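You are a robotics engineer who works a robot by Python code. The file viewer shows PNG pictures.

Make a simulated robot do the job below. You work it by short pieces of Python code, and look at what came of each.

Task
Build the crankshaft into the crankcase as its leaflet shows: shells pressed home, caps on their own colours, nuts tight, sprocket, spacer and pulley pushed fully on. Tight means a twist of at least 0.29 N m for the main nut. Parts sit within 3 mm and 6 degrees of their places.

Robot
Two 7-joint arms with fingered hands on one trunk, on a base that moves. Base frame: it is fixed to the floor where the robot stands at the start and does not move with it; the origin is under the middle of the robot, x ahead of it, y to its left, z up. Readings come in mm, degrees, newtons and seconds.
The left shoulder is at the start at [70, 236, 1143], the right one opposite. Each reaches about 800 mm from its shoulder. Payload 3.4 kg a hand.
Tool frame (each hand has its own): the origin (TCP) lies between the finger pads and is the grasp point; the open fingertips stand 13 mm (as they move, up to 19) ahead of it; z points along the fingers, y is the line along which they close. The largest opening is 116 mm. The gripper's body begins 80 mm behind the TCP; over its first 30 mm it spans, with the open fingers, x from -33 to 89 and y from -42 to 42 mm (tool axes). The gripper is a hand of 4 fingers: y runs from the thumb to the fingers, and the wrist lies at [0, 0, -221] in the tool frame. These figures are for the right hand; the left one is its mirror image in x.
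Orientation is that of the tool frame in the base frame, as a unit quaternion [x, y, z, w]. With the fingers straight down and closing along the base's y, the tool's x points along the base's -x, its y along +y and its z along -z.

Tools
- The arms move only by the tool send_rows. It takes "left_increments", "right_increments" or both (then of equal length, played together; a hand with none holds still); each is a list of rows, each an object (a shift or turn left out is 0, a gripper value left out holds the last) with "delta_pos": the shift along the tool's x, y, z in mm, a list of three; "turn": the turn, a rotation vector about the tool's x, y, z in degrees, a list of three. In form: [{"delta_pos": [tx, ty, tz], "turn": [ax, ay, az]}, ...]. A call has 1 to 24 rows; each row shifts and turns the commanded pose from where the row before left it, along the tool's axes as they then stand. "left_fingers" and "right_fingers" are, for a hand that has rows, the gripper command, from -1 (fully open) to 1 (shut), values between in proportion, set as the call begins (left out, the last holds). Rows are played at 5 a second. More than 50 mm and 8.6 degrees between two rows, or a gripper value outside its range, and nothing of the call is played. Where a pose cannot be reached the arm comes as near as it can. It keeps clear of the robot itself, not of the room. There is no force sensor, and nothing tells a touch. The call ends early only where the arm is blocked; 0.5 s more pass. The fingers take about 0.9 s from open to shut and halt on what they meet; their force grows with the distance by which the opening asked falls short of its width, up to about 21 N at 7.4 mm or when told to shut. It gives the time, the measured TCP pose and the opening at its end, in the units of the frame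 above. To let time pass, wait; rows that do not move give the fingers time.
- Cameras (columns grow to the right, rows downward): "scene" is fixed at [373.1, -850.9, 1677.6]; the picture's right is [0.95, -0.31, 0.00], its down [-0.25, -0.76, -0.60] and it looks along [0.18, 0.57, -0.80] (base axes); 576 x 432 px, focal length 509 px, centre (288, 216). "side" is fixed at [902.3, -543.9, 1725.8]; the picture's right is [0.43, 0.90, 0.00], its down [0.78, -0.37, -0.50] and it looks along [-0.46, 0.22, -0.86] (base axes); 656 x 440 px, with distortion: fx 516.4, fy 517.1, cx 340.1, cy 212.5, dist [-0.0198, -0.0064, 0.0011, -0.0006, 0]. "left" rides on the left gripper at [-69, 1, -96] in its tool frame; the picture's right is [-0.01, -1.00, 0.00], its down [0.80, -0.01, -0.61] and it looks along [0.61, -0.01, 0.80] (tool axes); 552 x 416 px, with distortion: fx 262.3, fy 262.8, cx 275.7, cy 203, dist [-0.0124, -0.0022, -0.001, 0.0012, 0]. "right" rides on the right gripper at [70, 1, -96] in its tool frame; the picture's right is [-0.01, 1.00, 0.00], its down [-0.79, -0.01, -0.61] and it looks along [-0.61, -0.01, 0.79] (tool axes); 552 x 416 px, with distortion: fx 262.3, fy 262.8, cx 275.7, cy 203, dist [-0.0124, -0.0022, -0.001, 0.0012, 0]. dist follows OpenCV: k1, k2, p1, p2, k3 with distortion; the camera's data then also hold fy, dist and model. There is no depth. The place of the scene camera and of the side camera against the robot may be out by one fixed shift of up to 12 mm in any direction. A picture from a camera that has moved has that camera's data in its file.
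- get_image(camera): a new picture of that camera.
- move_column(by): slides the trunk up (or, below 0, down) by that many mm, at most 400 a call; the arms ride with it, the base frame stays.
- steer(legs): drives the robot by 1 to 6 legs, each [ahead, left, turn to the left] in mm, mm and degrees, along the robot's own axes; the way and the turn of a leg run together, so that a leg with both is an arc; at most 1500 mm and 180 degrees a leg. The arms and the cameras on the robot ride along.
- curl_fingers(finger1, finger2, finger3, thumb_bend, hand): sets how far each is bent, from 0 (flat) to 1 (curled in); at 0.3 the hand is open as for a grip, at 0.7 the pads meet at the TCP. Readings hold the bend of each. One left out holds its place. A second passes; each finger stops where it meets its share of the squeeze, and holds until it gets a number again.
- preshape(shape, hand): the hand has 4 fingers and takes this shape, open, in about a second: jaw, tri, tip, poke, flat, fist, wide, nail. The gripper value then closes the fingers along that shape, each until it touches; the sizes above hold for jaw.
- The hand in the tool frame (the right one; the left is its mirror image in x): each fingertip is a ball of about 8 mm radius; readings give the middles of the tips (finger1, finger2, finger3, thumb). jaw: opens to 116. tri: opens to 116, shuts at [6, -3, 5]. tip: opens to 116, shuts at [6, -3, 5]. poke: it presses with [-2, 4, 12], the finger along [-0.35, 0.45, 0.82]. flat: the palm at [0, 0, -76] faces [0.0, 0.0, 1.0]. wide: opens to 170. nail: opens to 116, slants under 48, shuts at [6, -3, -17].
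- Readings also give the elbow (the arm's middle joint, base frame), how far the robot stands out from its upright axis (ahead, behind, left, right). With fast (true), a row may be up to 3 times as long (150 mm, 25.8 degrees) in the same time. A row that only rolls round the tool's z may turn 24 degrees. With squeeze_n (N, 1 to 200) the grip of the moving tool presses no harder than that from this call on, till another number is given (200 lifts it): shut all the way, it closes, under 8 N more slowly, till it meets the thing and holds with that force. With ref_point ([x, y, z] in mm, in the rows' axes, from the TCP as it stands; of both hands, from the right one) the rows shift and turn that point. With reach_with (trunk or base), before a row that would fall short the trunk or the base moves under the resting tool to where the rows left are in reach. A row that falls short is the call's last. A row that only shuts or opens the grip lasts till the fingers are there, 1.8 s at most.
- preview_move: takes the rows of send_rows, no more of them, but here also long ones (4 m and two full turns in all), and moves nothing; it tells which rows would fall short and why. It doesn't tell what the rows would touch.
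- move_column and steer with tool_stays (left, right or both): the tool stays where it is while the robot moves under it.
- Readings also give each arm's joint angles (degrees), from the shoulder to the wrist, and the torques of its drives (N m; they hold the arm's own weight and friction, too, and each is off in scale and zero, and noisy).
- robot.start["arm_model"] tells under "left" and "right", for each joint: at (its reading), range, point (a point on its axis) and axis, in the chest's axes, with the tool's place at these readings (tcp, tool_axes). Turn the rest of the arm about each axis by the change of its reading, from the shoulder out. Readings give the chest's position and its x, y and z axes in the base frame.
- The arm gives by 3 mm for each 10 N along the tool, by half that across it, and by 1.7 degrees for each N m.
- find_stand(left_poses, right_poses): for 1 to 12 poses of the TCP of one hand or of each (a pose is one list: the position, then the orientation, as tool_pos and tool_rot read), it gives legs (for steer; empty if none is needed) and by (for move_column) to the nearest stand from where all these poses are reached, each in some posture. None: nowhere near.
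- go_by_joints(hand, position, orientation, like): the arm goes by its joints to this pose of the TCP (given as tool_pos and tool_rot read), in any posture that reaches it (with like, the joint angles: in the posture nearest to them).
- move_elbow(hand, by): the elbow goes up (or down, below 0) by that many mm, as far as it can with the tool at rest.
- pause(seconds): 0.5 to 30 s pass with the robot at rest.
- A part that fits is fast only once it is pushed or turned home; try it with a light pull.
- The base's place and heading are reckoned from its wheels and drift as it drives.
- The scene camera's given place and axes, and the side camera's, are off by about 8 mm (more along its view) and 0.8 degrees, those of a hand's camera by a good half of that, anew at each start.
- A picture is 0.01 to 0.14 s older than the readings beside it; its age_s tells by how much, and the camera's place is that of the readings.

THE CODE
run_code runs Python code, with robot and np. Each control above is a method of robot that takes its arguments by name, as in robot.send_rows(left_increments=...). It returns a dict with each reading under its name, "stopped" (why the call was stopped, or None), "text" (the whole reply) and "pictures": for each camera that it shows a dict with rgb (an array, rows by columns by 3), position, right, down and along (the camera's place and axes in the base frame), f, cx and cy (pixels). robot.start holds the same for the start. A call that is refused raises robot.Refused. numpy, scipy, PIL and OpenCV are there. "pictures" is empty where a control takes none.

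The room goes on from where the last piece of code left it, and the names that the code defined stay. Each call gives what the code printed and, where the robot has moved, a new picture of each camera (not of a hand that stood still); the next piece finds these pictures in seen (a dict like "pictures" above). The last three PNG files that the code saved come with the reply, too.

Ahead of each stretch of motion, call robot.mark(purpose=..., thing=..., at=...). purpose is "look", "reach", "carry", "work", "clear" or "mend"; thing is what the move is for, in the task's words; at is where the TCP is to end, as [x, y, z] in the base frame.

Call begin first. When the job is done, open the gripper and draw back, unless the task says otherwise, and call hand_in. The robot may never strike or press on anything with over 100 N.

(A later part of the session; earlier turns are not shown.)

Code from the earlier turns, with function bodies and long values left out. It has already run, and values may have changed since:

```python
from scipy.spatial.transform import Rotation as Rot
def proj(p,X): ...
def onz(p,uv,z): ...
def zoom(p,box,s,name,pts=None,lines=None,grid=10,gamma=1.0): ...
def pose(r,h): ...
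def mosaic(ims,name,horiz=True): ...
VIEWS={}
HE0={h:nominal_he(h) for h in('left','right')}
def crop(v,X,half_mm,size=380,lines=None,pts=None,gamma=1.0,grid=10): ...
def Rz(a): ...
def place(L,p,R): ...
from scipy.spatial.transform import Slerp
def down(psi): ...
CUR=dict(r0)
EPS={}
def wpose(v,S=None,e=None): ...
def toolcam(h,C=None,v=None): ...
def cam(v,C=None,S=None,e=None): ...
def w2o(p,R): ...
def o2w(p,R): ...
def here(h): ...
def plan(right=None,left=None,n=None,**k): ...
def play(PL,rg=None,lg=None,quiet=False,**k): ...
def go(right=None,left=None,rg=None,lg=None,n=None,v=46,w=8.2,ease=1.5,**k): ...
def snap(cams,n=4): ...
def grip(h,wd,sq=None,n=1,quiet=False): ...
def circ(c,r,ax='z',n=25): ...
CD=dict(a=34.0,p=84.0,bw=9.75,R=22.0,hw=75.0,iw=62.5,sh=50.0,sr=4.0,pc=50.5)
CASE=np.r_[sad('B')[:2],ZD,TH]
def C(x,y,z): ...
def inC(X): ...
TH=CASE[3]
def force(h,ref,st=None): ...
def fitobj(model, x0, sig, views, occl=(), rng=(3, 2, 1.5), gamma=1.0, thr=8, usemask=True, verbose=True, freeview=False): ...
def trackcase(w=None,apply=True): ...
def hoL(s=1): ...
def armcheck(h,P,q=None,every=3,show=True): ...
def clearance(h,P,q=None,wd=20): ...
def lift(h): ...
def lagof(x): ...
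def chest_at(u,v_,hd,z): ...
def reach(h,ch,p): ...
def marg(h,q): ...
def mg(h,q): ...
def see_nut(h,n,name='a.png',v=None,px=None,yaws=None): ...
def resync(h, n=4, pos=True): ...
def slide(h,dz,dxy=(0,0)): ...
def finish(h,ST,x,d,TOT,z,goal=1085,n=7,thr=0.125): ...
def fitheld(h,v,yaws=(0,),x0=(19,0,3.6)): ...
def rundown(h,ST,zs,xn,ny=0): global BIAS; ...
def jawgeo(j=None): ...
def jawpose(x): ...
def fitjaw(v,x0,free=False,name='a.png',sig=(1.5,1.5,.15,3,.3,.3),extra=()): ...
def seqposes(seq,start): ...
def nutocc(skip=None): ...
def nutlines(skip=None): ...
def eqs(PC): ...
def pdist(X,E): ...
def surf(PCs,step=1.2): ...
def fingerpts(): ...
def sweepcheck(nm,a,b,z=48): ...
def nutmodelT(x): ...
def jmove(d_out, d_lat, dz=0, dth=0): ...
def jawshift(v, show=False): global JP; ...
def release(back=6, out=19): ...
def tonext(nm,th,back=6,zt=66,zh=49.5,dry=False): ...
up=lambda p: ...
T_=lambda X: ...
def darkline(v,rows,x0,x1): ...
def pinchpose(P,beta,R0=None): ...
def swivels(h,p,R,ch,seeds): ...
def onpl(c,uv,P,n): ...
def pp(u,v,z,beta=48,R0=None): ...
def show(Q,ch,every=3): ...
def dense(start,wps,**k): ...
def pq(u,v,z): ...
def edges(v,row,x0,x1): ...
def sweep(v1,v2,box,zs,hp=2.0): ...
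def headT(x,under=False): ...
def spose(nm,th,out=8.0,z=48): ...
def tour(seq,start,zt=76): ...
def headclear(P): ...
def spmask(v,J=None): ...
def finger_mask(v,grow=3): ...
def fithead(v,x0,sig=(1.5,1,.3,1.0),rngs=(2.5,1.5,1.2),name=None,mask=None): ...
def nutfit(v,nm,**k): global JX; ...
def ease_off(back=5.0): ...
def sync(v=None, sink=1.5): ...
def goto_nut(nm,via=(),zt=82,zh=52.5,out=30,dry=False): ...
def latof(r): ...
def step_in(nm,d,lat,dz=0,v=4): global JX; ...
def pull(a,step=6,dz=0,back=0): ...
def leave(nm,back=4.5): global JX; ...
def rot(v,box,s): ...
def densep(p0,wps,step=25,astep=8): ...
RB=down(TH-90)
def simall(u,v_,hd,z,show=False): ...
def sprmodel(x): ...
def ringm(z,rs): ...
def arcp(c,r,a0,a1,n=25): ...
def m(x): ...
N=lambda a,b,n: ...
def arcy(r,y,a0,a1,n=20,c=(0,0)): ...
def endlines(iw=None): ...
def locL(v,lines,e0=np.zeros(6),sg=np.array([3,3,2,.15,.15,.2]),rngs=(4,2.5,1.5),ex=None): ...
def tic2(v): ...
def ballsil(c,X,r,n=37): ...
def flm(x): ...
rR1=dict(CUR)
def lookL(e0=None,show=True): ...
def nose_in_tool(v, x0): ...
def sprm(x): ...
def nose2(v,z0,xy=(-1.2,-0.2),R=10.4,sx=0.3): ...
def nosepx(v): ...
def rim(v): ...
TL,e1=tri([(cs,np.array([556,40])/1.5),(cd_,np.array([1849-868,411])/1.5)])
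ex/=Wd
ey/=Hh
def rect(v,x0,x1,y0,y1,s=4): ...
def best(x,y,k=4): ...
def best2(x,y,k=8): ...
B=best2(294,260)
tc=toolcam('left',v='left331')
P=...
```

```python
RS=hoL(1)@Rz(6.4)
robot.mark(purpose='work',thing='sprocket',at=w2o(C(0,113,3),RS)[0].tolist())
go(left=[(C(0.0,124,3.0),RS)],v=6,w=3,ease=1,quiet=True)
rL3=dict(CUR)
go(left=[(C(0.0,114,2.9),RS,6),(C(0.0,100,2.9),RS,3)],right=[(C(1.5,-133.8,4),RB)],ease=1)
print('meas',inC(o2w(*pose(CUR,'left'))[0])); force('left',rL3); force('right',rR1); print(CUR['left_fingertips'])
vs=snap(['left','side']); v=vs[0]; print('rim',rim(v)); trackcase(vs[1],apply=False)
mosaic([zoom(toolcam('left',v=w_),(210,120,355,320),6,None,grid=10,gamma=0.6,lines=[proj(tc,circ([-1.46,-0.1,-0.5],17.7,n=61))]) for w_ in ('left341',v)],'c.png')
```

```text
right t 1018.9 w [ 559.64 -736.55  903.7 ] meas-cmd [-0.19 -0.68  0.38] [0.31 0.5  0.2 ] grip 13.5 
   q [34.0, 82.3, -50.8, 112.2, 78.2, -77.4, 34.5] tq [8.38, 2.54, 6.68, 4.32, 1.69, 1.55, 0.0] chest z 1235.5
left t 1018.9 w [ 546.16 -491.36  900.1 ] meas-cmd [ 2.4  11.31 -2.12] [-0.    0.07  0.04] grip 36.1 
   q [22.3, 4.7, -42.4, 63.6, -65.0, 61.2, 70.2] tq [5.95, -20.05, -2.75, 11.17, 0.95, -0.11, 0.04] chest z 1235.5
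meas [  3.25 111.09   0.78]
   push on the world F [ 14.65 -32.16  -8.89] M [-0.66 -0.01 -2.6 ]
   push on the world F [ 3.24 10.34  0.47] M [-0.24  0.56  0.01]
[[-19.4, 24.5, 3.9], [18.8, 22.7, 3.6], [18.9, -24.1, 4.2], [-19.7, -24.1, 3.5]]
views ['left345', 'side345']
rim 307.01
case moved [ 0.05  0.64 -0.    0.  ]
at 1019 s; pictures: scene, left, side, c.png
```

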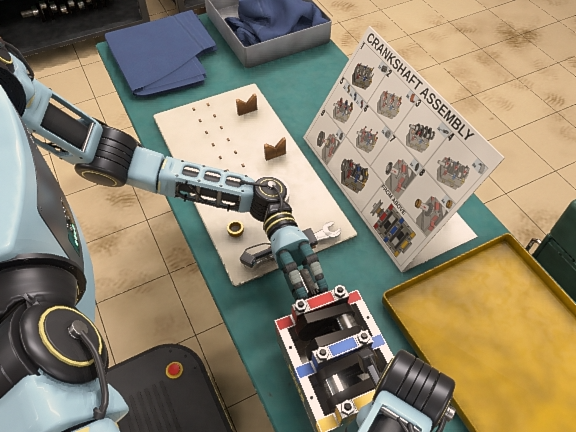

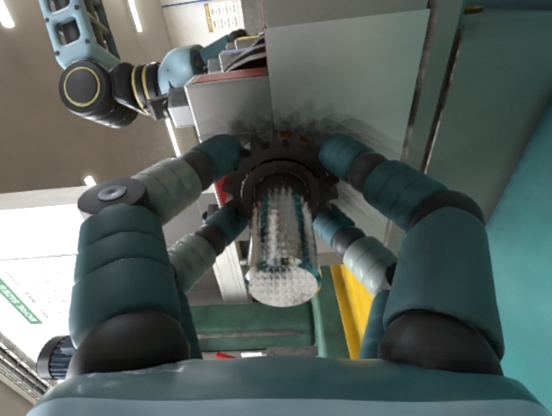

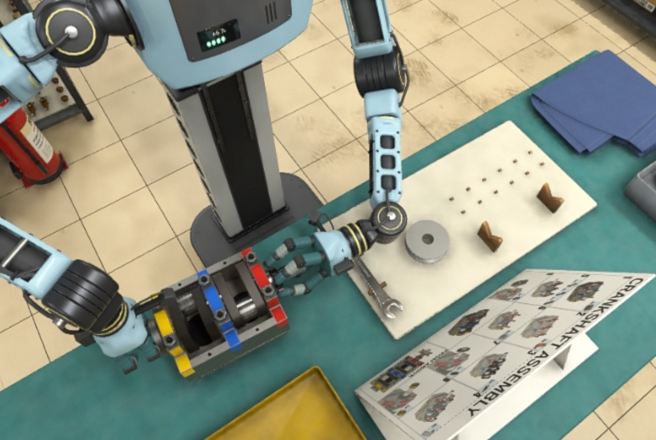

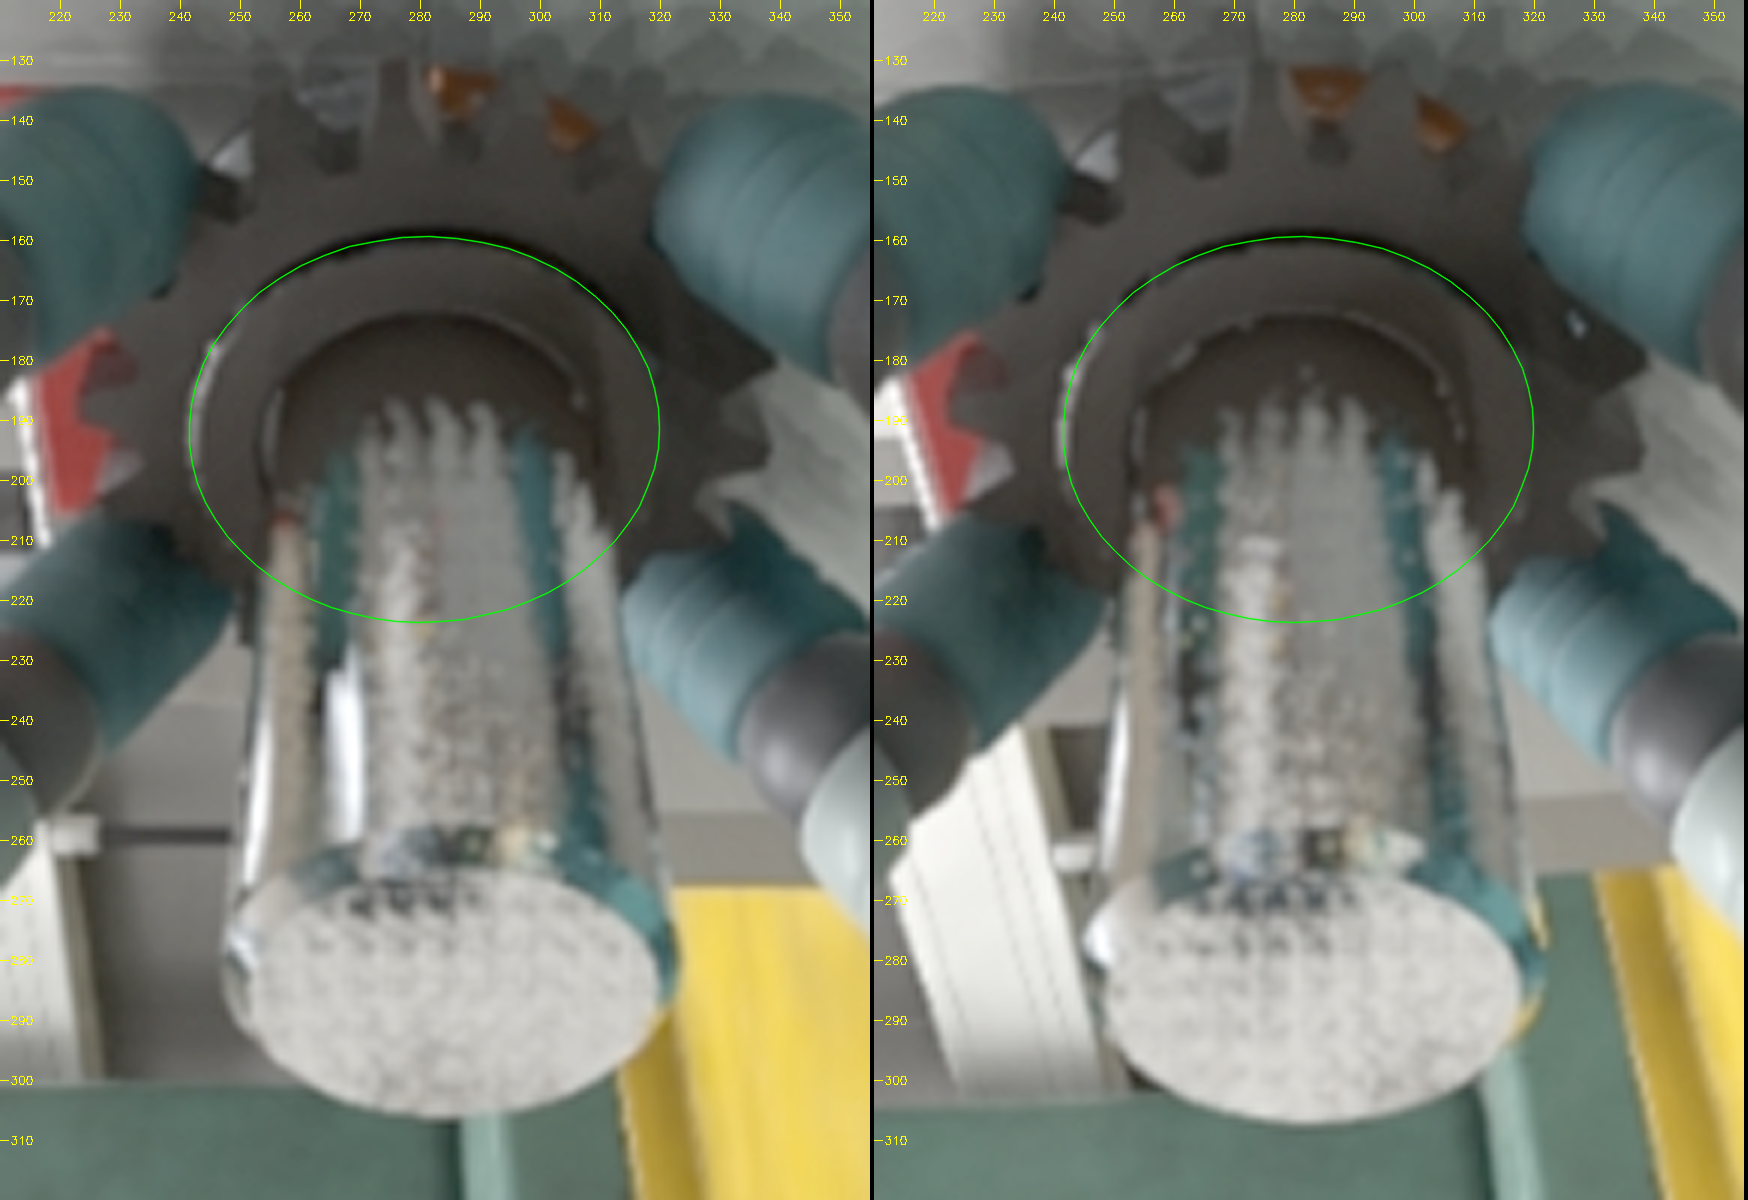

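```python
go(left=[(C(0.0,116,3.0),RS)],right=[(C(1.5,-135.5,4),RB)],v=5,ease=1)
print('meas',inC(o2w(*pose(CUR,'left'))[0])); force('left',rL3); force('right',rR1); print(CUR['left_fingertips'])
vs=snap(['left']); v2=vs[0]; print('rim',rim(v2))
mosaic([zoom(toolcam('left',v=w_),(210,120,355,320),6,None,grid=10,gamma=0.6,lines=[proj(tc,circ([-1.46,-0.1,-0.5],17.7,n=61))]) for w_ in (v,v2)],'c.png')
```

```text
right t 1020.3 w [ 559.53 -737.85  902.2 ] meas-cmd [-0.42 -0.28 -1.12] [0.55 0.43 0.28] grip 14.1 
   q [33.9, 82.5, -50.8, 112.7, 78.2, -77.2, 34.8] tq [6.5, 7.12, 5.46, 1.86, 0.47, 0.23, -0.01] chest z 1234.9
left t 1020.3 w [ 543.7  -488.73  900.1 ] meas-cmd [ 1.11 -2.05 -2.22] [ 0.17 -0.   -0.03] grip 35.8 
   q [22.0, 5.7, -42.3, 64.5, -64.6, 61.8, 70.2] tq [5.97, -4.61, 2.01, 8.22, 1.09, 0.21, 0.03] chest z 1234.9
meas [  0.95 113.88   0.78]
   push on the world F [ 1.79 -0.68 -5.21] M [-0.    0.03 -0.63]
   push on the world F [-1.42  0.03 -0.36] M [ 0.24 -0.22  0.02]
[[-19.4, 24.5, 3.9], [18.8, 22.7, 3.6], [18.9, -24.1, 4.2], [-19.7, -24.1, 3.5]]
views ['left346']
rim 298.6
at 1020 s; pictures: scene, left, side, c.png
```

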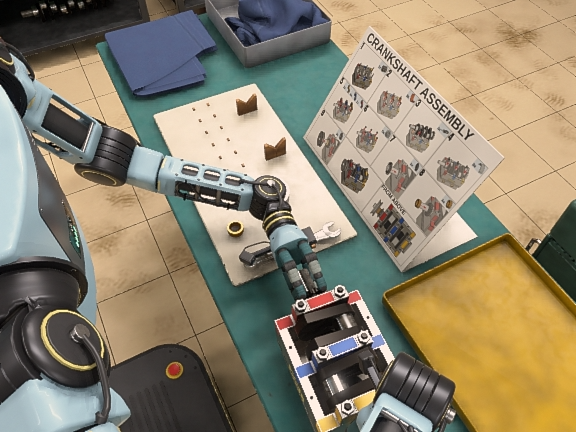

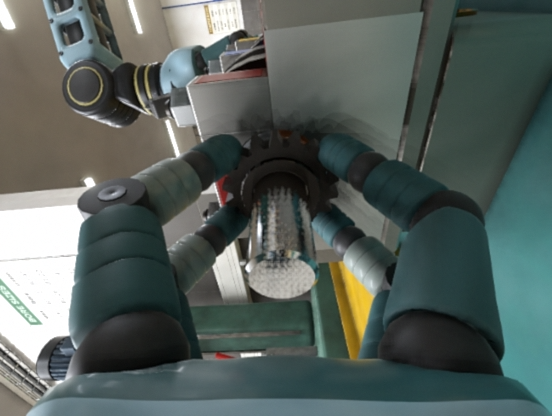

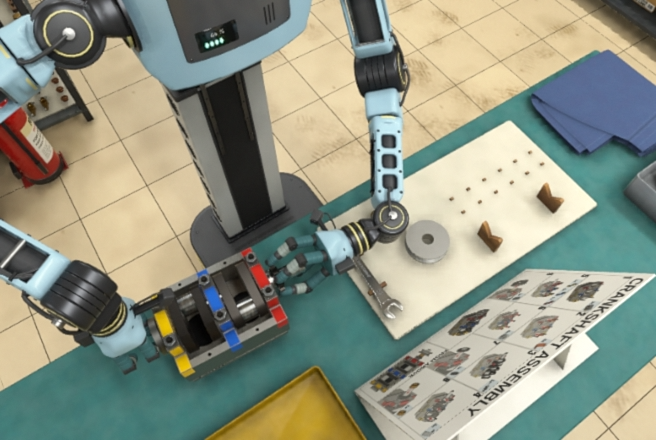

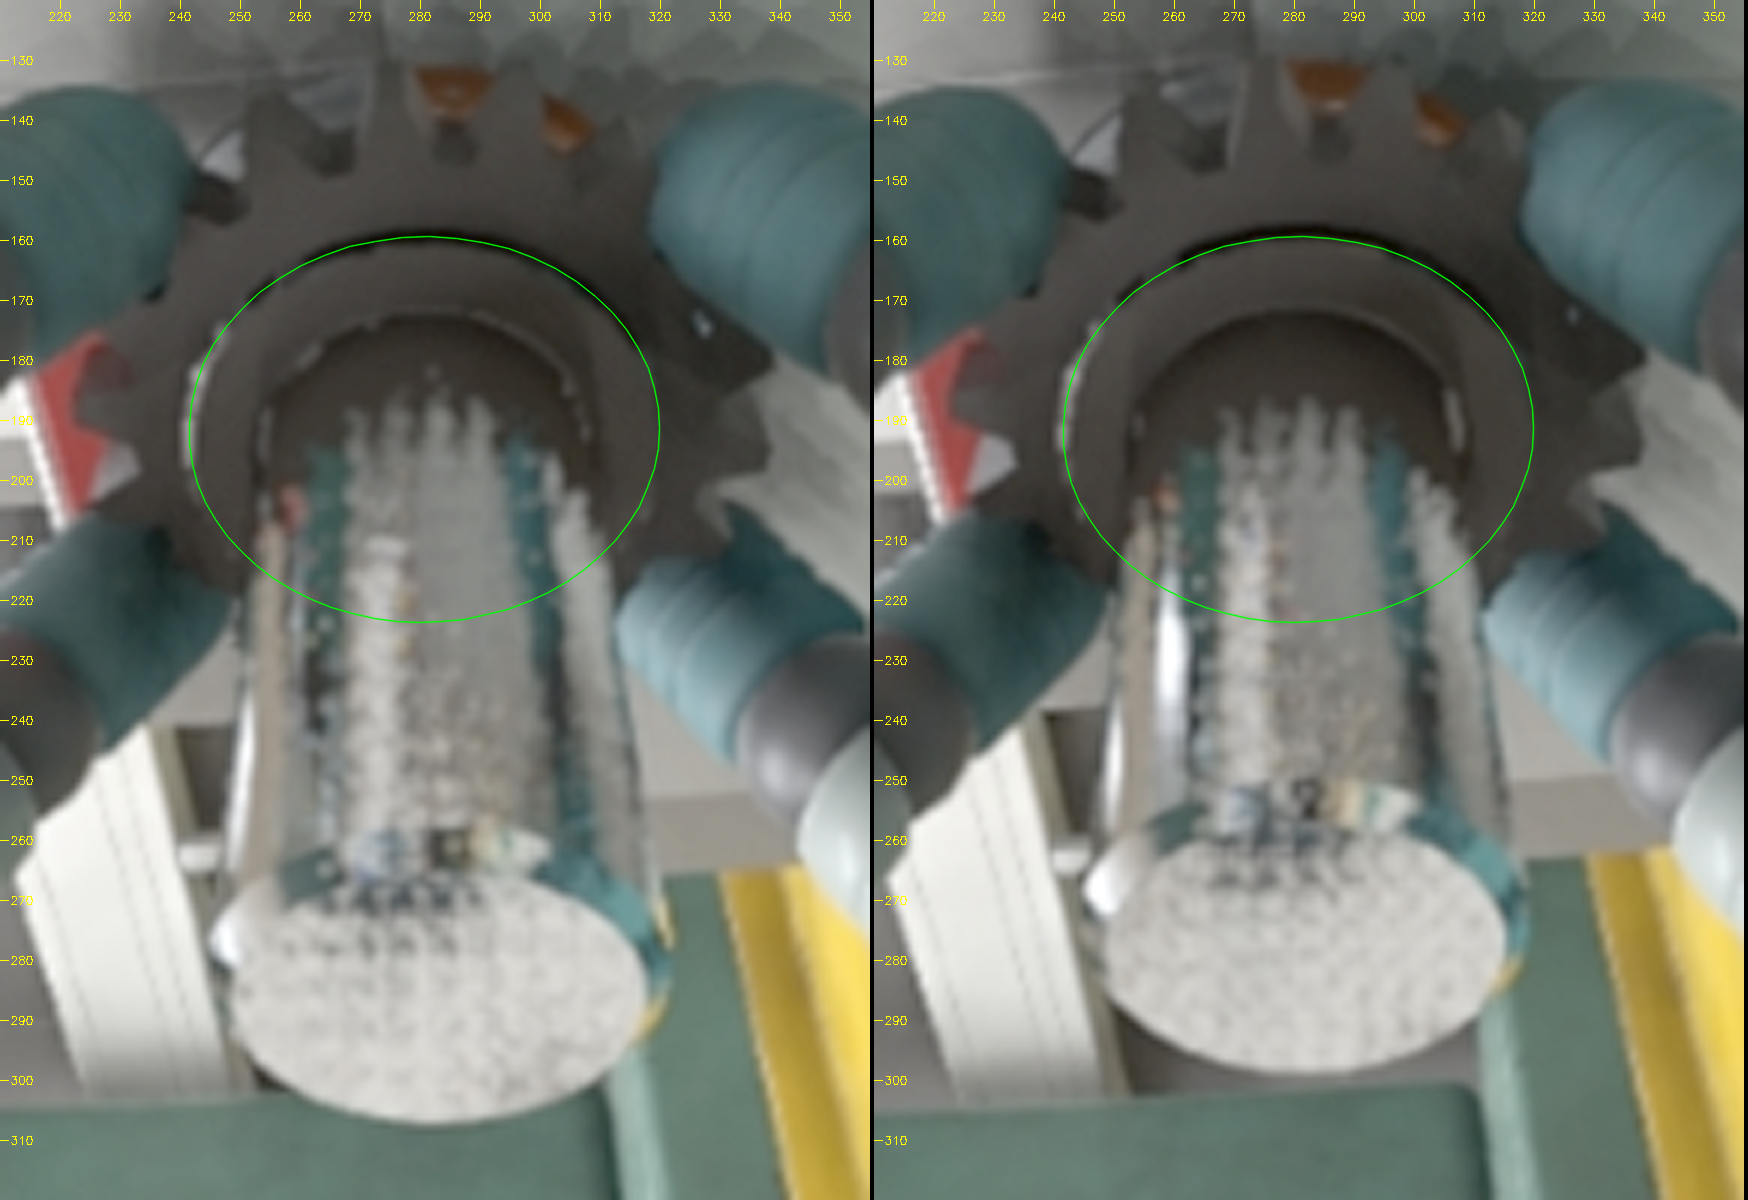

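```python
go(left=[(C(0.0,111.5,3.0),RS)],v=4,ease=0.6)
v=snap(['left'])[0]; print('rim',rim(v))
robot.mark(purpose='clear',thing='sprocket',at=w2o(C(0,190,3),hoL(1))[0].tolist())
grip('left',56)
v2=snap(['left'])[0]; print('rim',rim(v2))
mosaic([zoom(toolcam('left',v=w_),(180,100,385,320),4.5,None,grid=10,gamma=0.6,lines=[proj(tc,circ([-1.46,-0.1,-0.5],17.7,n=61))]) for w_ in (v,v2)],'c.png')
c=cam('left332'); g=onz(c,(63,151),804.3); print(g)
def spm(x): return [circ([x[0],x[1],x[2]],x[3],n=61),circ([x[0],x[1],x[2]],x[4],n=61)],[]
crop_=crop('left332',g,30,600,lines=spm([g[0],g[1],804.3,12.7,16])[0]); mosaic([crop_,crop('side332',g,30,600,lines=spm([g[0],g[1],804.3,12.7,16])[0])],'b.png')
```

```text
left t 1021.1 w [ 543.77 -490.33  898.9 ] meas-cmd [ 0.87  0.84 -3.42] [ 0.17  0.16 -0.19] grip 35.8 
   q [22.2, 5.4, -42.4, 64.2, -64.7, 61.5, 70.2] tq [5.95, -6.54, 1.57, 8.36, 1.01, 0.07, -0.01] chest z 1234.9
views ['left347']
rim 305.88
left t 1022.2 w [ 543.87 -491.03  899.4 ] meas-cmd [ 0.97  0.14 -2.92] [ 0.17 -0.08 -0.11] grip 56.4 
   q [22.2, 5.3, -42.5, 64.2, -64.7, 61.5, 70.3] tq [5.87, -4.34, 1.7, 7.85, 0.84, 0.1, 0.02] chest z 1234.9
   tips [[-19.7, 35.7, 3.9], [19.7, 36.3, 3.9], [18.7, -36.1, 4.5], [-18.5, -36.1, 4.3]]
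views ['left348']
rim 308.5
[ 462.33 -241.22  804.3 ]
at 1022 s; pictures: scene, left, side, c.png, b.png
```

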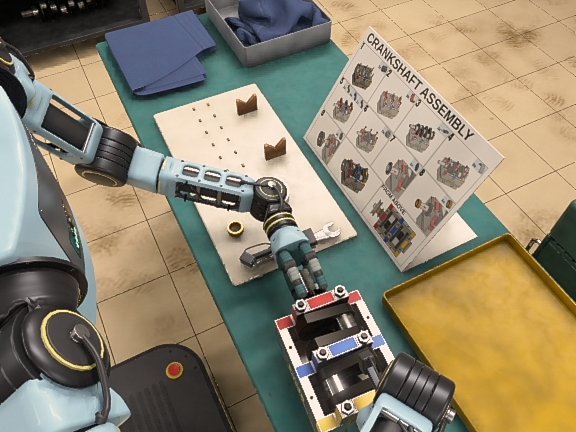

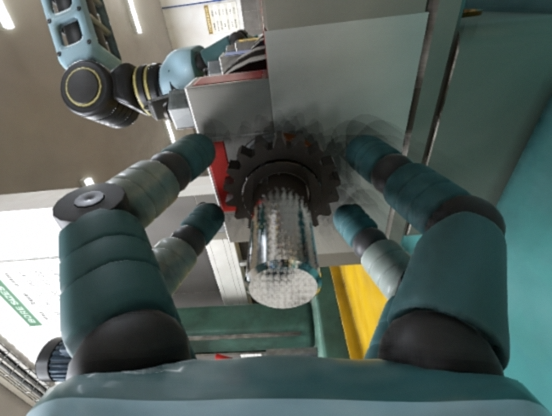

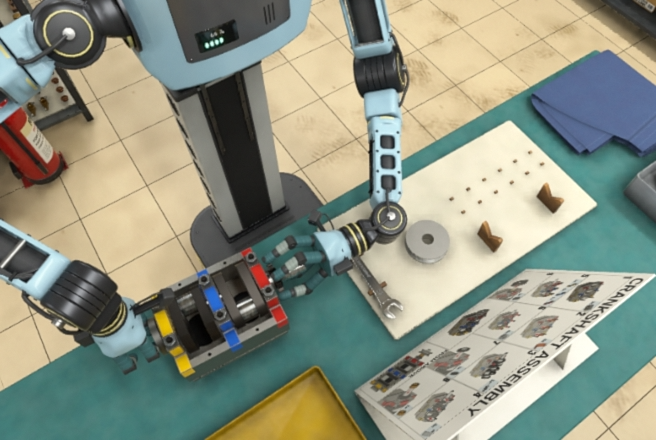

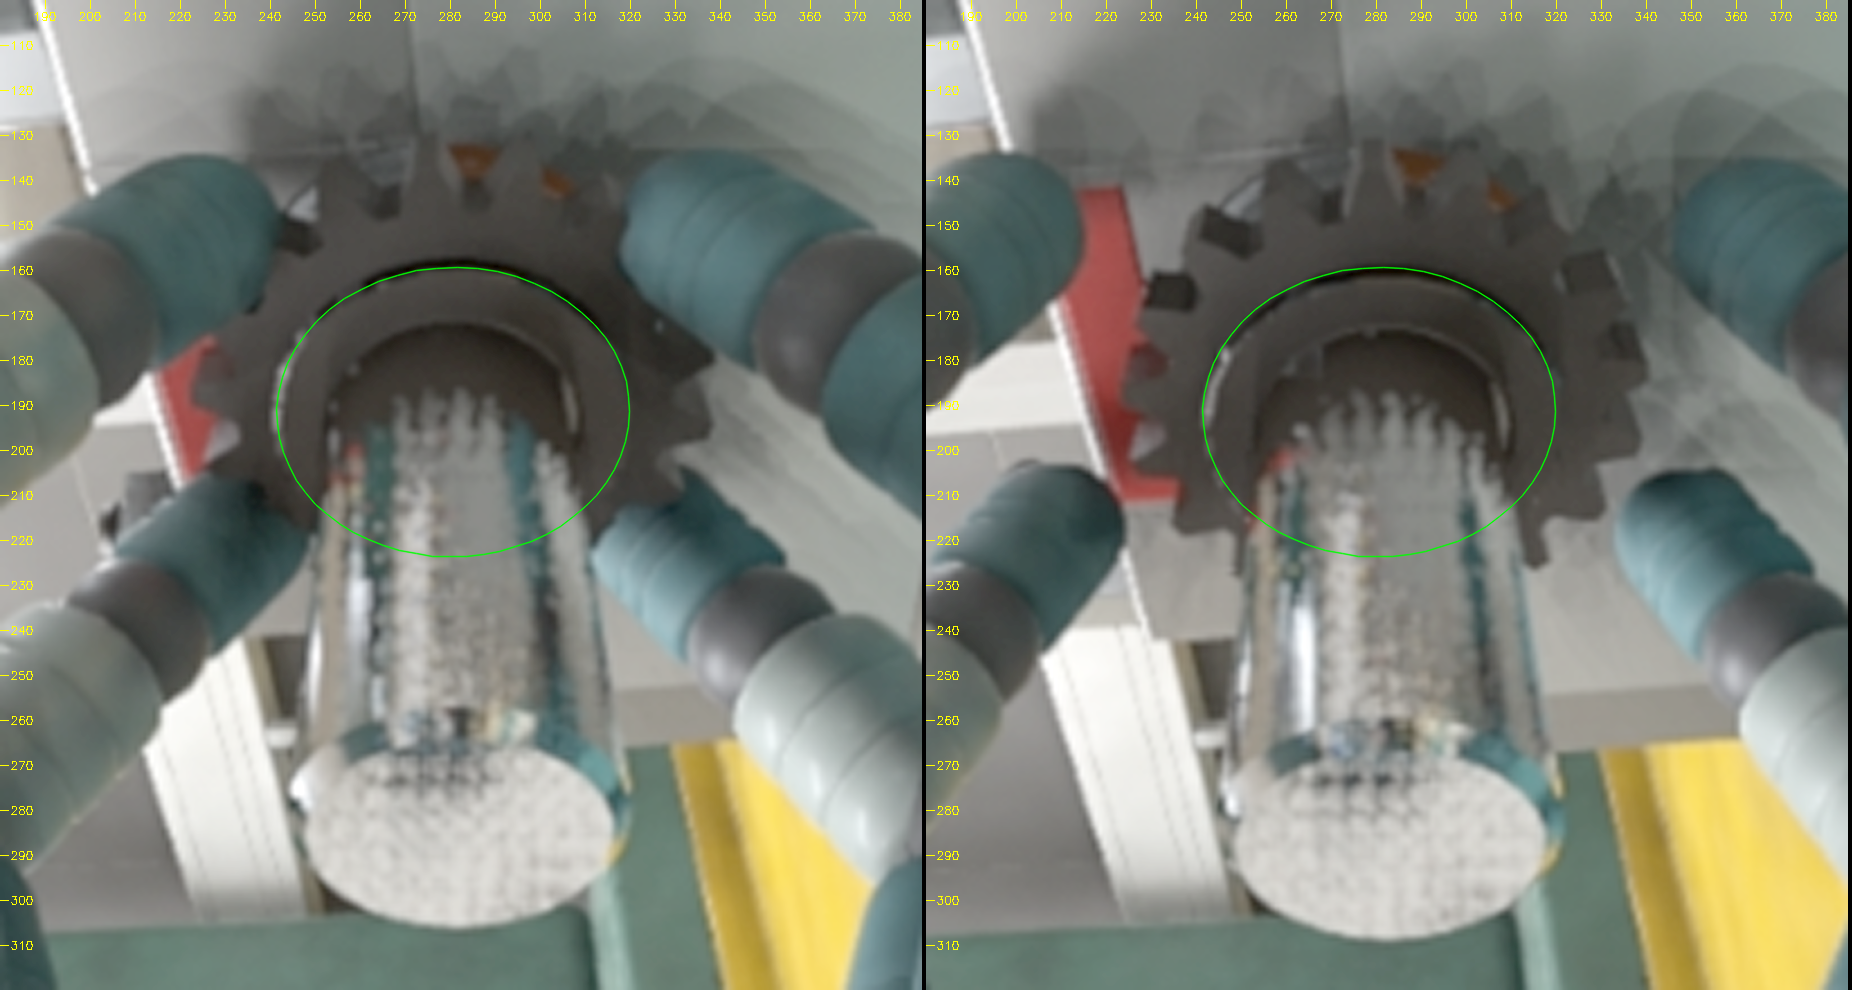

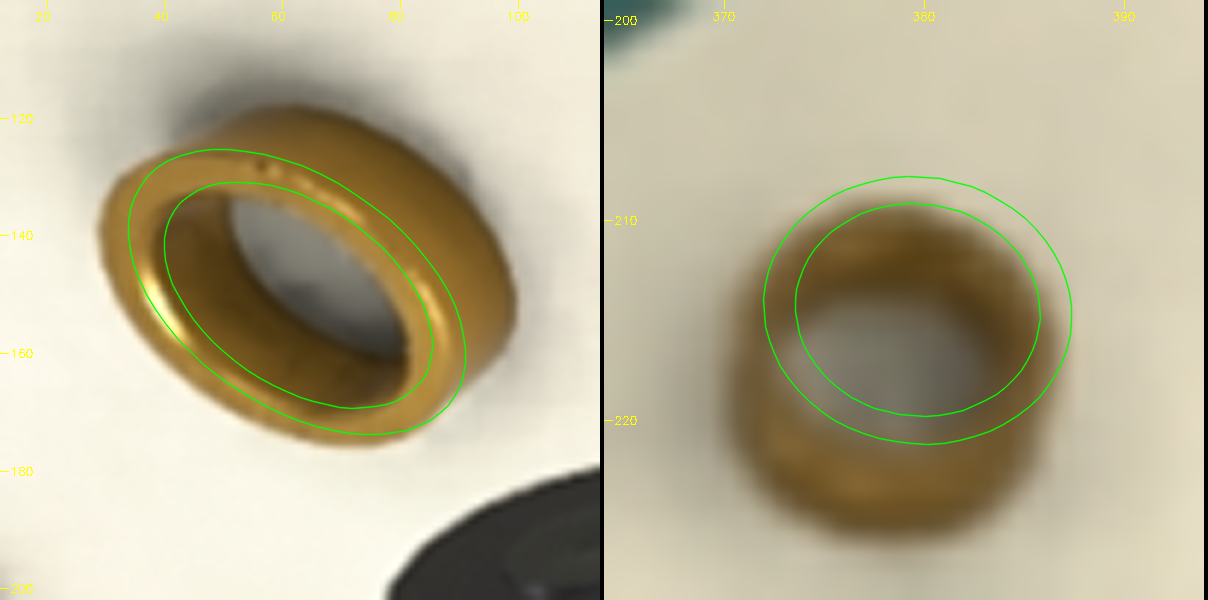

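```python
go(left=[(C(0,150,3),RS,25),(C(0,190,5),hoL(1))],v=35,ease=1,quiet=True)
v0=snap(['left'])[0]
SPC=np.array([462.5,-243.3,790.3]); RL=down(TH+184)
robot.mark(purpose='reach',thing='spacer',at=w2o(np.r_[SPC[:2],805],RL)[0].tolist())
pl,Rl=here('left')
wl=[(pl*0.45+0.55*np.r_[SPC[:2],900]+[0,0,8],Slerp([0,1],Rot.from_matrix([Rl,RL]))(0.55).as_matrix()),(np.r_[SPC[:2],872],RL),(np.r_[SPC[:2],846],RL,22)]
PL=plan(left=wl); armcheck('left',PL['left']); clearance('left',PL['left'])
play(PL,lg=42)
v=snap(['left'])[0]
def spm(x):
    return [circ([x[0],x[1],x[2]],x[3],n=61),arcp([x[0],x[1],x[2]],x[4],-80,95),arcp([x[0],x[1],790.3],x[3],-55,70),arcp([x[0],x[1],790.8],x[4],120,255)],[]
x=fitobj(spm,[SPC[0],SPC[1],804.3,12.7,17.3],[3,3,1,.5,.5],[v],rng=(5,2.5,1.5)); tp,tR=wpose(v); print('in tool',tR.T@(x[:3]-tp),'d',x[:3]-tp)
mosaic([crop(v,x[:3],36,800,lines=spm(x)[0],gamma=0.8),zoom(cam(v0),(200,40,380,220),4.4,None,grid=20,gamma=0.7)],'a.png')
```

```text
views ['left349']
0 [ 20  17 -38  73 -63  66  81] elbow [ 225 -128  991] wrist [ 493 -253  915] tcp [ 479 -473  905]
3 [ 24  34 -45  96 -81  59 108] elbow [ 225  -56 1024] wrist [ 476 -229 1004] tcp [ 465 -428  907]
6 [  33   42  -52  110 -100   67  134] elbow [ 242  -22 1062] wrist [ 457 -238 1077] tcp [ 451 -380  908]
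9 [  40   42  -60  115 -116   84  149] elbow [ 263  -24 1077] wrist [ 439 -271 1100] tcp [ 437 -333  887]
12 [  43   39  -69  113 -127   93  154] elbow [ 274  -37 1074] wrist [ 427 -301 1075] tcp [ 427 -301  853]
13 [  42   39  -69  113 -127   92  154] elbow [ 273  -38 1072] wrist [ 427 -301 1067] tcp [ 427 -301  846]
left 14 case clearance 99 lowest 853 end q [  42   39  -69  113 -127   92  154] margin J7 18
left t 1027.0 w [ 461.4  -244.06  843.9 ] meas-cmd [-1.09 -0.77 -2.1 ] [ 0.01 -0.11 -0.19] grip 41.2 
   q [42.5, 39.5, -70.0, 113.4, -127.6, 91.7, 154.6] tq [5.5, 0.5, 4.25, 4.54, -0.14, -0.06, -0.03] chest z 1236.1
views ['left350']
fit [ 462.3  -245.9   804.28   12.76   16.49] ['left350 100 0.09']
in tool [ 0.05  1.74 39.72] d [  0.36  -1.73 -39.72]
at 1027 s; pictures: scene, left, side, a.png
```

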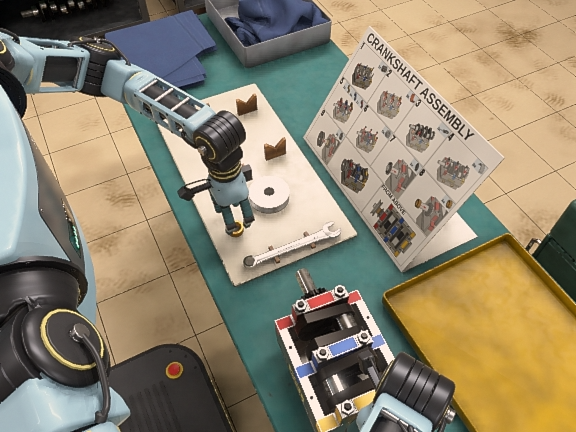

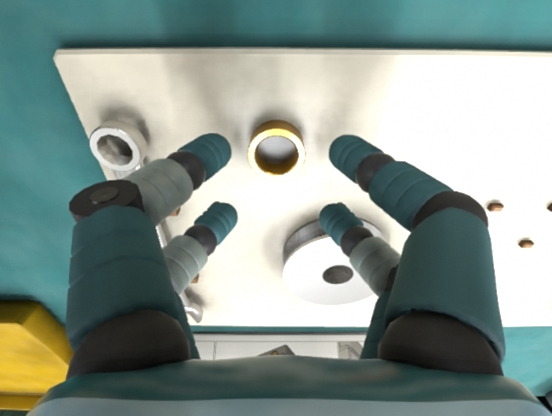

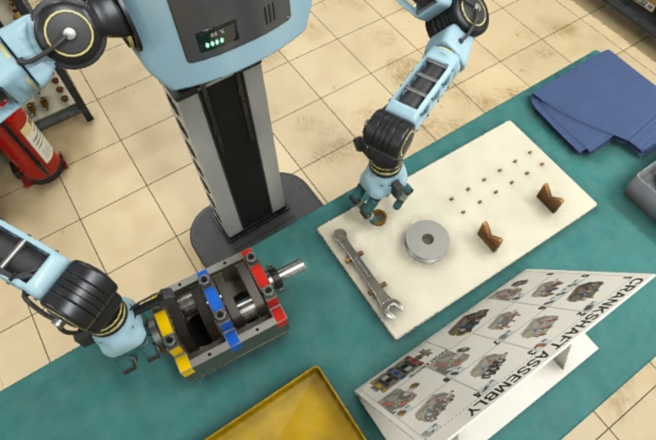

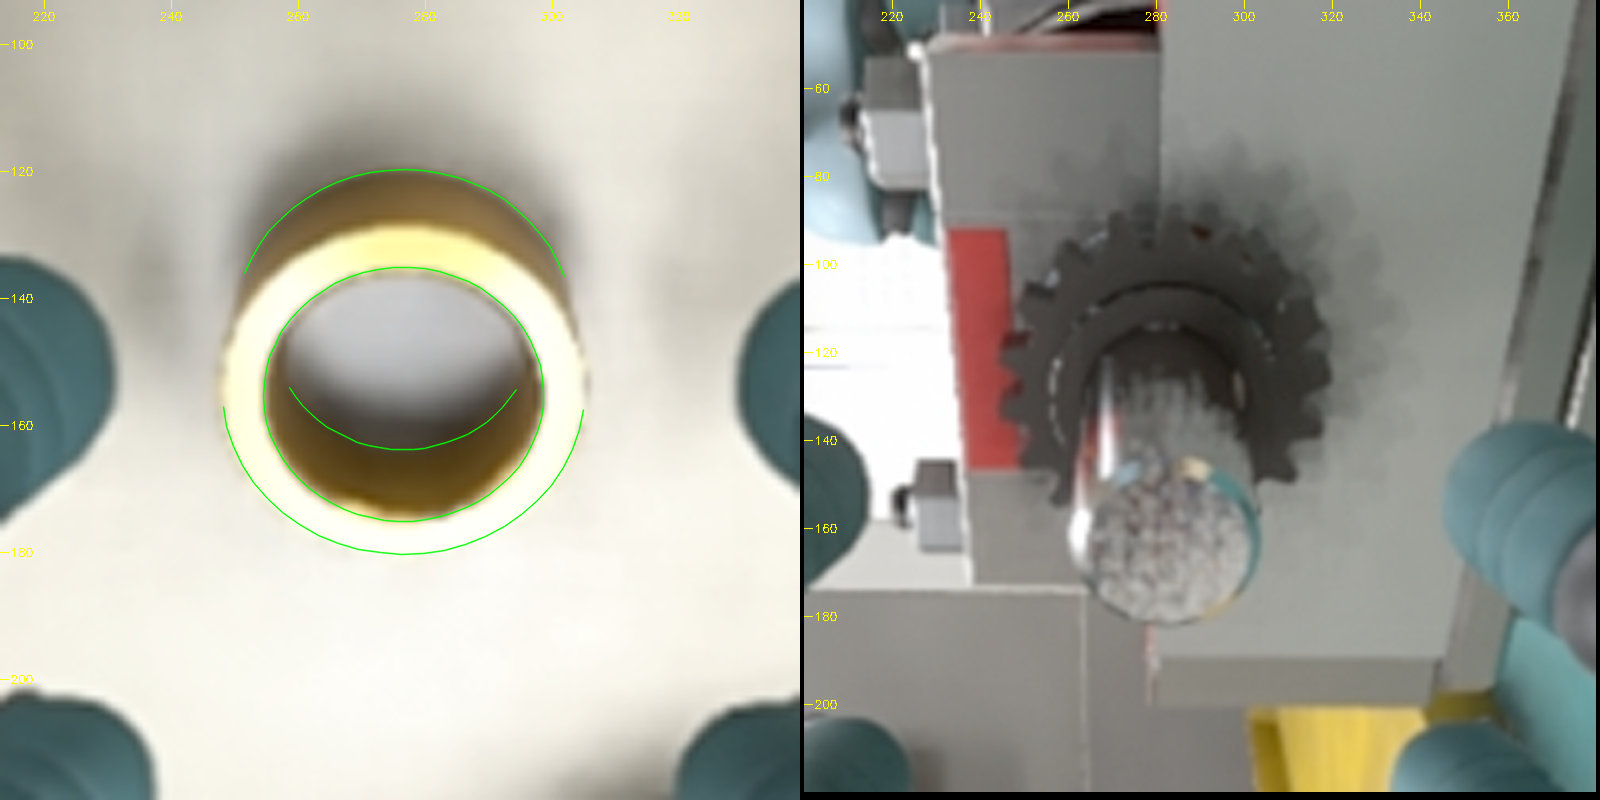

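```python
xs=x.copy(); p,R=here('left'); t=p+R@np.array([1.2,1.7,0]); t[2]=806.8
go(left=[(np.r_[t[:2],825],R),(t,R,12)],v=25,lg=36)
v=snap(['left'])[0]; x=fitobj(spm,xs,[3,3,.3,.1,.1],[v],rng=(4,2,1)); tp,tR=wpose(v); d=tR.T@(x[:3]-tp); print('in tool',d)
if abs(d[0]+1.2)<3 and abs(d[1])<3.5:
    grip('left',0,sq=8)
    v=snap(['left'])[0]; x=fitobj(spm,x,[3,3,.3,.1,.1],[v],rng=(4,2,1)); tp,tR=wpose(v); print('in tool',tR.T@(x[:3]-tp))
mosaic([zoom(cam(v),(160,90,400,280),5,None,grid=20,gamma=0.9,lines=[proj(cam(v),l) for l in spm(x)[0]])],'a.png')
```

```text
left t 1028.2 w [ 467.39 -244.94  805.9 ] meas-cmd [ 3.48 -0.07 -0.9 ] [ 0.01 -0.11 -0.19] grip 35.4 
   q [40.2, 37.4, -72.1, 107.3, -130.9, 86.8, 152.5] tq [5.4, 0.59, 4.09, 4.87, -0.13, -0.05, -0.01] chest z 1236.1
views ['left351']
fit [ 463.69 -244.54  804.27   12.81   16.62] ['left351 99 0.10']
in tool [-3.68  0.17  1.91]
left t 1029.7 w [ 467.29 -244.84  805.5 ] meas-cmd [ 3.38  0.03 -1.3 ] [ 0.01 -0.11 -0.19] grip 14.4 
   q [40.1, 37.5, -72.1, 107.3, -131.0, 86.7, 152.5] tq [5.87, 0.18, 4.36, 5.3, -0.06, -0.01, 0.01] chest z 1236.1
   tips [[-19.1, 14.1, 3.7], [18.8, 11.4, 3.8], [19.7, -13.3, 3.7], [-18.3, -14.0, 4.1]]
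views ['left352']
fit [ 465.49 -243.99  804.34   12.89   16.66] ['left352 46 0.14']
in tool [-1.74 -0.03  1.46]
at 1030 s; pictures: scene, left, side, a.png
```

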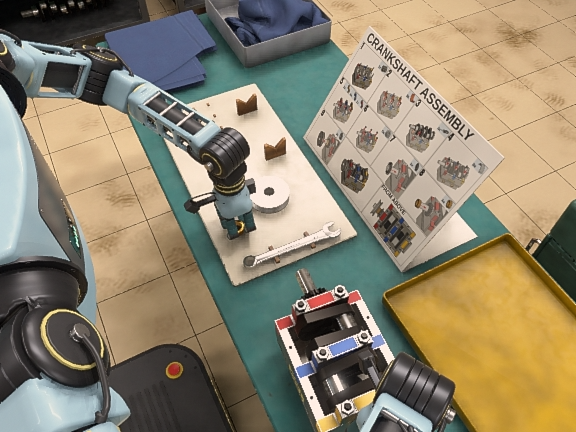

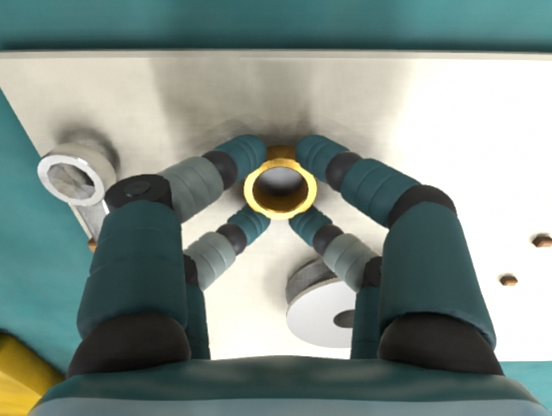

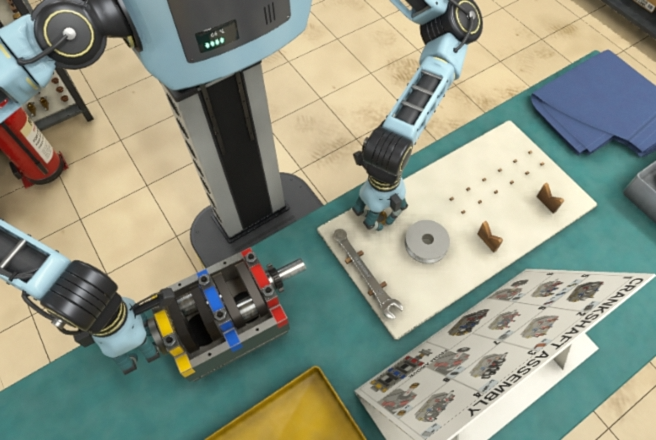

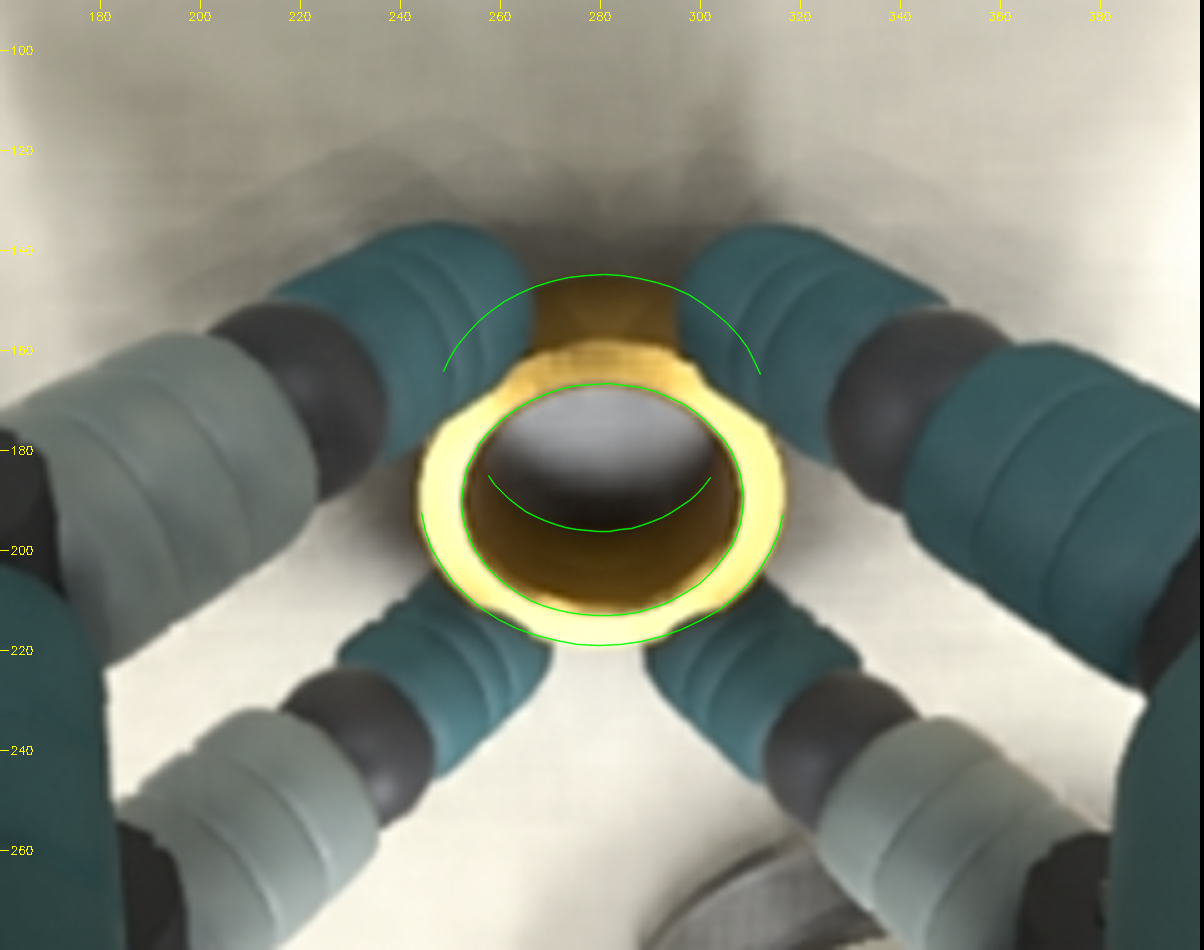

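```python
xsp=x.copy(); SPV=v
p,R=here('left')
robot.mark(purpose='carry',thing='spacer',at=w2o(C(0,184,3.5),hoL(1))[0].tolist())
go(left=[(p+[0,0,10],R,8),(p+[0,0,35],R,25)],lg=0,squeeze_n=11,quiet=True)
v=snap(['left'])[0]; print(CUR['left_fingertips'],CUR['left_grip_width'])
zoom(toolcam('left',v=v),(160,90,400,280),4,'a.png',grid=20,gamma=0.9,lines=[proj(cam(SPV),l) for l in spm(xsp)[0]]);
```

```text
views ['left353']
[[-18.7, 13.6, 3.2], [19.0, 10.9, 4.6], [19.0, -12.0, 3.8], [-18.9, -14.0, 4.2]] 13.6
at 1031 s; pictures: scene, left, side, a.png
```

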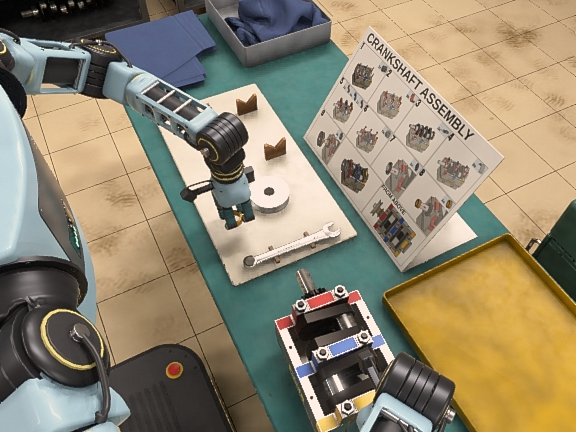

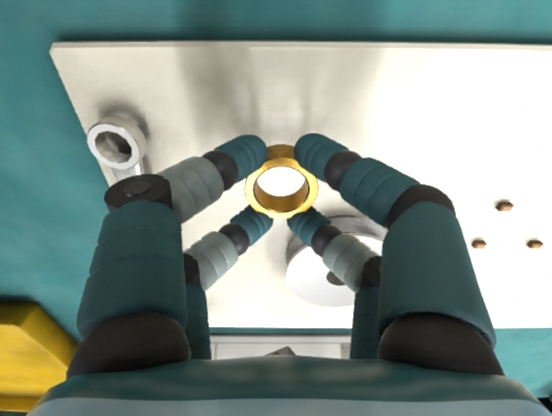

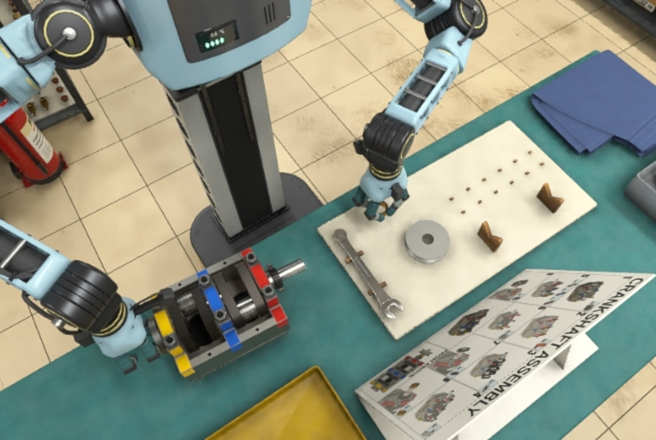

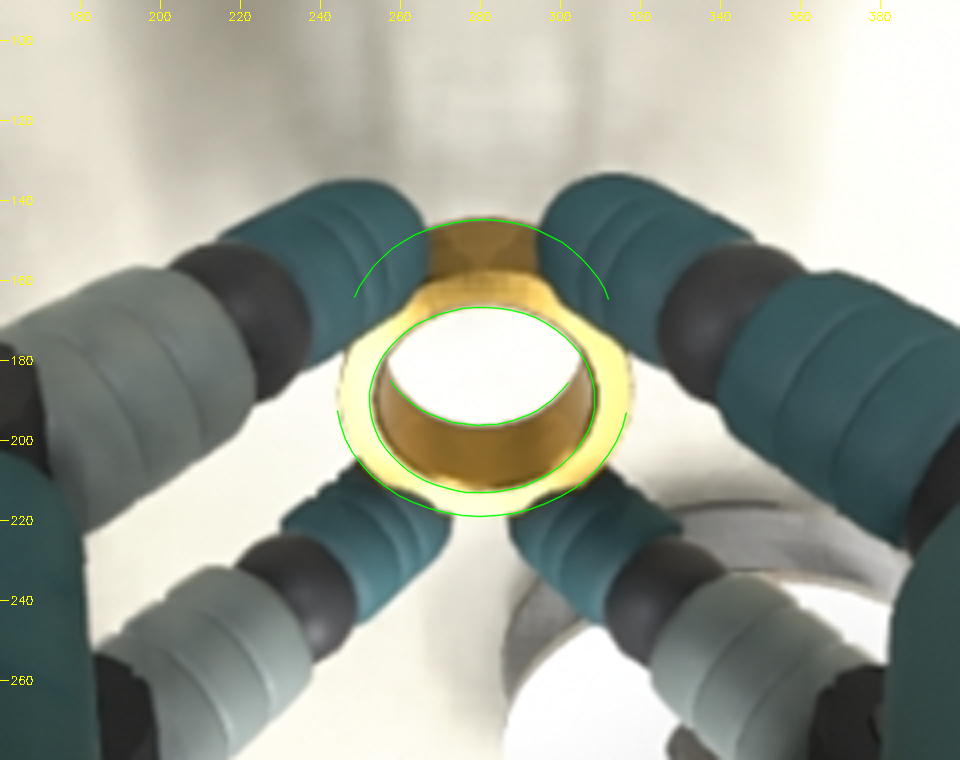

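```python
pl,Rl=here('left'); T1=C(0.3,212,3.6)
wl=[(pl*0.55+T1*0.45+[0,0,25],Slerp([0,1],Rot.from_matrix([Rl,hoL(1)]))(0.4).as_matrix()),(T1,hoL(1)),(C(0.3,183,3.6),hoL(1),10)]
PL=plan(left=wl); armcheck('left',PL['left']); clearance('left',PL['left'])
play(PL)
def endlines2():
    iw=CD['iw']; ye=94.4
    return [N([-72,ye,0],[-36,ye,0],14),N([-iw,ye,-4],[-iw,ye,-58],16),N([iw,ye,-3],[iw,ye,-22],9),N([-45,74.2,3],[-45,74.2,30],6),N([-45,-10,27],[-45,-10,33],3),N([-45,-94,24],[-45,-94,33],3)]
vs=snap(['side','left']); v=vs[1]
locL(v,endlines2(),e0=EPS['left336']); c=cam(v)
EL=place(endlines2()+[arcy(10.4,162.4,0,360,37,c=(-.12,-.3))],CASE[:3],Rz(TH))
mosaic([zoom(c,(200,0,420,240),4.5,None,grid=20,gamma=0.7,lines=[proj(c,l) for l in EL]),zoom(c,(235,140,330,240),10,None,grid=10,gamma=0.8,lines=[proj(cam(SPV),l) for l in spm(xsp)[0]])],'a.png')
```

```text
0 [  42   39  -69  112 -126   90  153] elbow [ 272  -37 1072] wrist [ 431 -297 1067] tcp [ 430 -308  846]
3 [  37   43  -59  112 -111   75  142] elbow [ 255  -22 1072] wrist [ 449 -257 1079] tcp [ 445 -351  879]
6 [ 29  41 -51 104 -92  61 123] elbow [ 235  -28 1052] wrist [ 468 -225 1042] tcp [ 460 -392  896]
9 [ 21  30 -43  88 -71  61  95] elbow [ 222  -71 1014] wrist [ 485 -218  966] tcp [ 473 -429  900]
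12 [ 20  17 -38  70 -59  69  77] elbow [ 229 -129  993] wrist [ 496 -243  903] tcp [ 482 -464  903]
15 [ 21  14 -40  69 -60  67  77] elbow [ 231 -140  992] wrist [ 495 -265  903] tcp [ 480 -486  903]
left 16 case clearance 87 lowest 841 end q [ 21  14 -40  69 -60  67  77] margin J7 19
left t 1034.9 w [ 539.45 -421.37  901.2 ] meas-cmd [ 0.78 -1.58 -1.72] [0.24 0.17 0.04] grip 13.2 
   q [20.9, 15.0, -40.6, 69.3, -59.4, 66.0, 76.6] tq [5.99, -2.35, 2.4, 7.75, 1.02, 0.11, 0.03] chest z 1236.1
views ['side354', 'left354']
left354 40 eps [-0.97 -1.03 -0.87 -0.01  0.07  0.21] in case axes [-1.03 -0.97 -0.87] sd [0.2  0.7  0.27] med 0.19148213188387003
  tool in case [  0.27 180.9    0.18] rot [ 0.25  0.22 -0.22] cmd [  0.3 183.    3.6]
at 1035 s; pictures: scene, left, side, a.png
```

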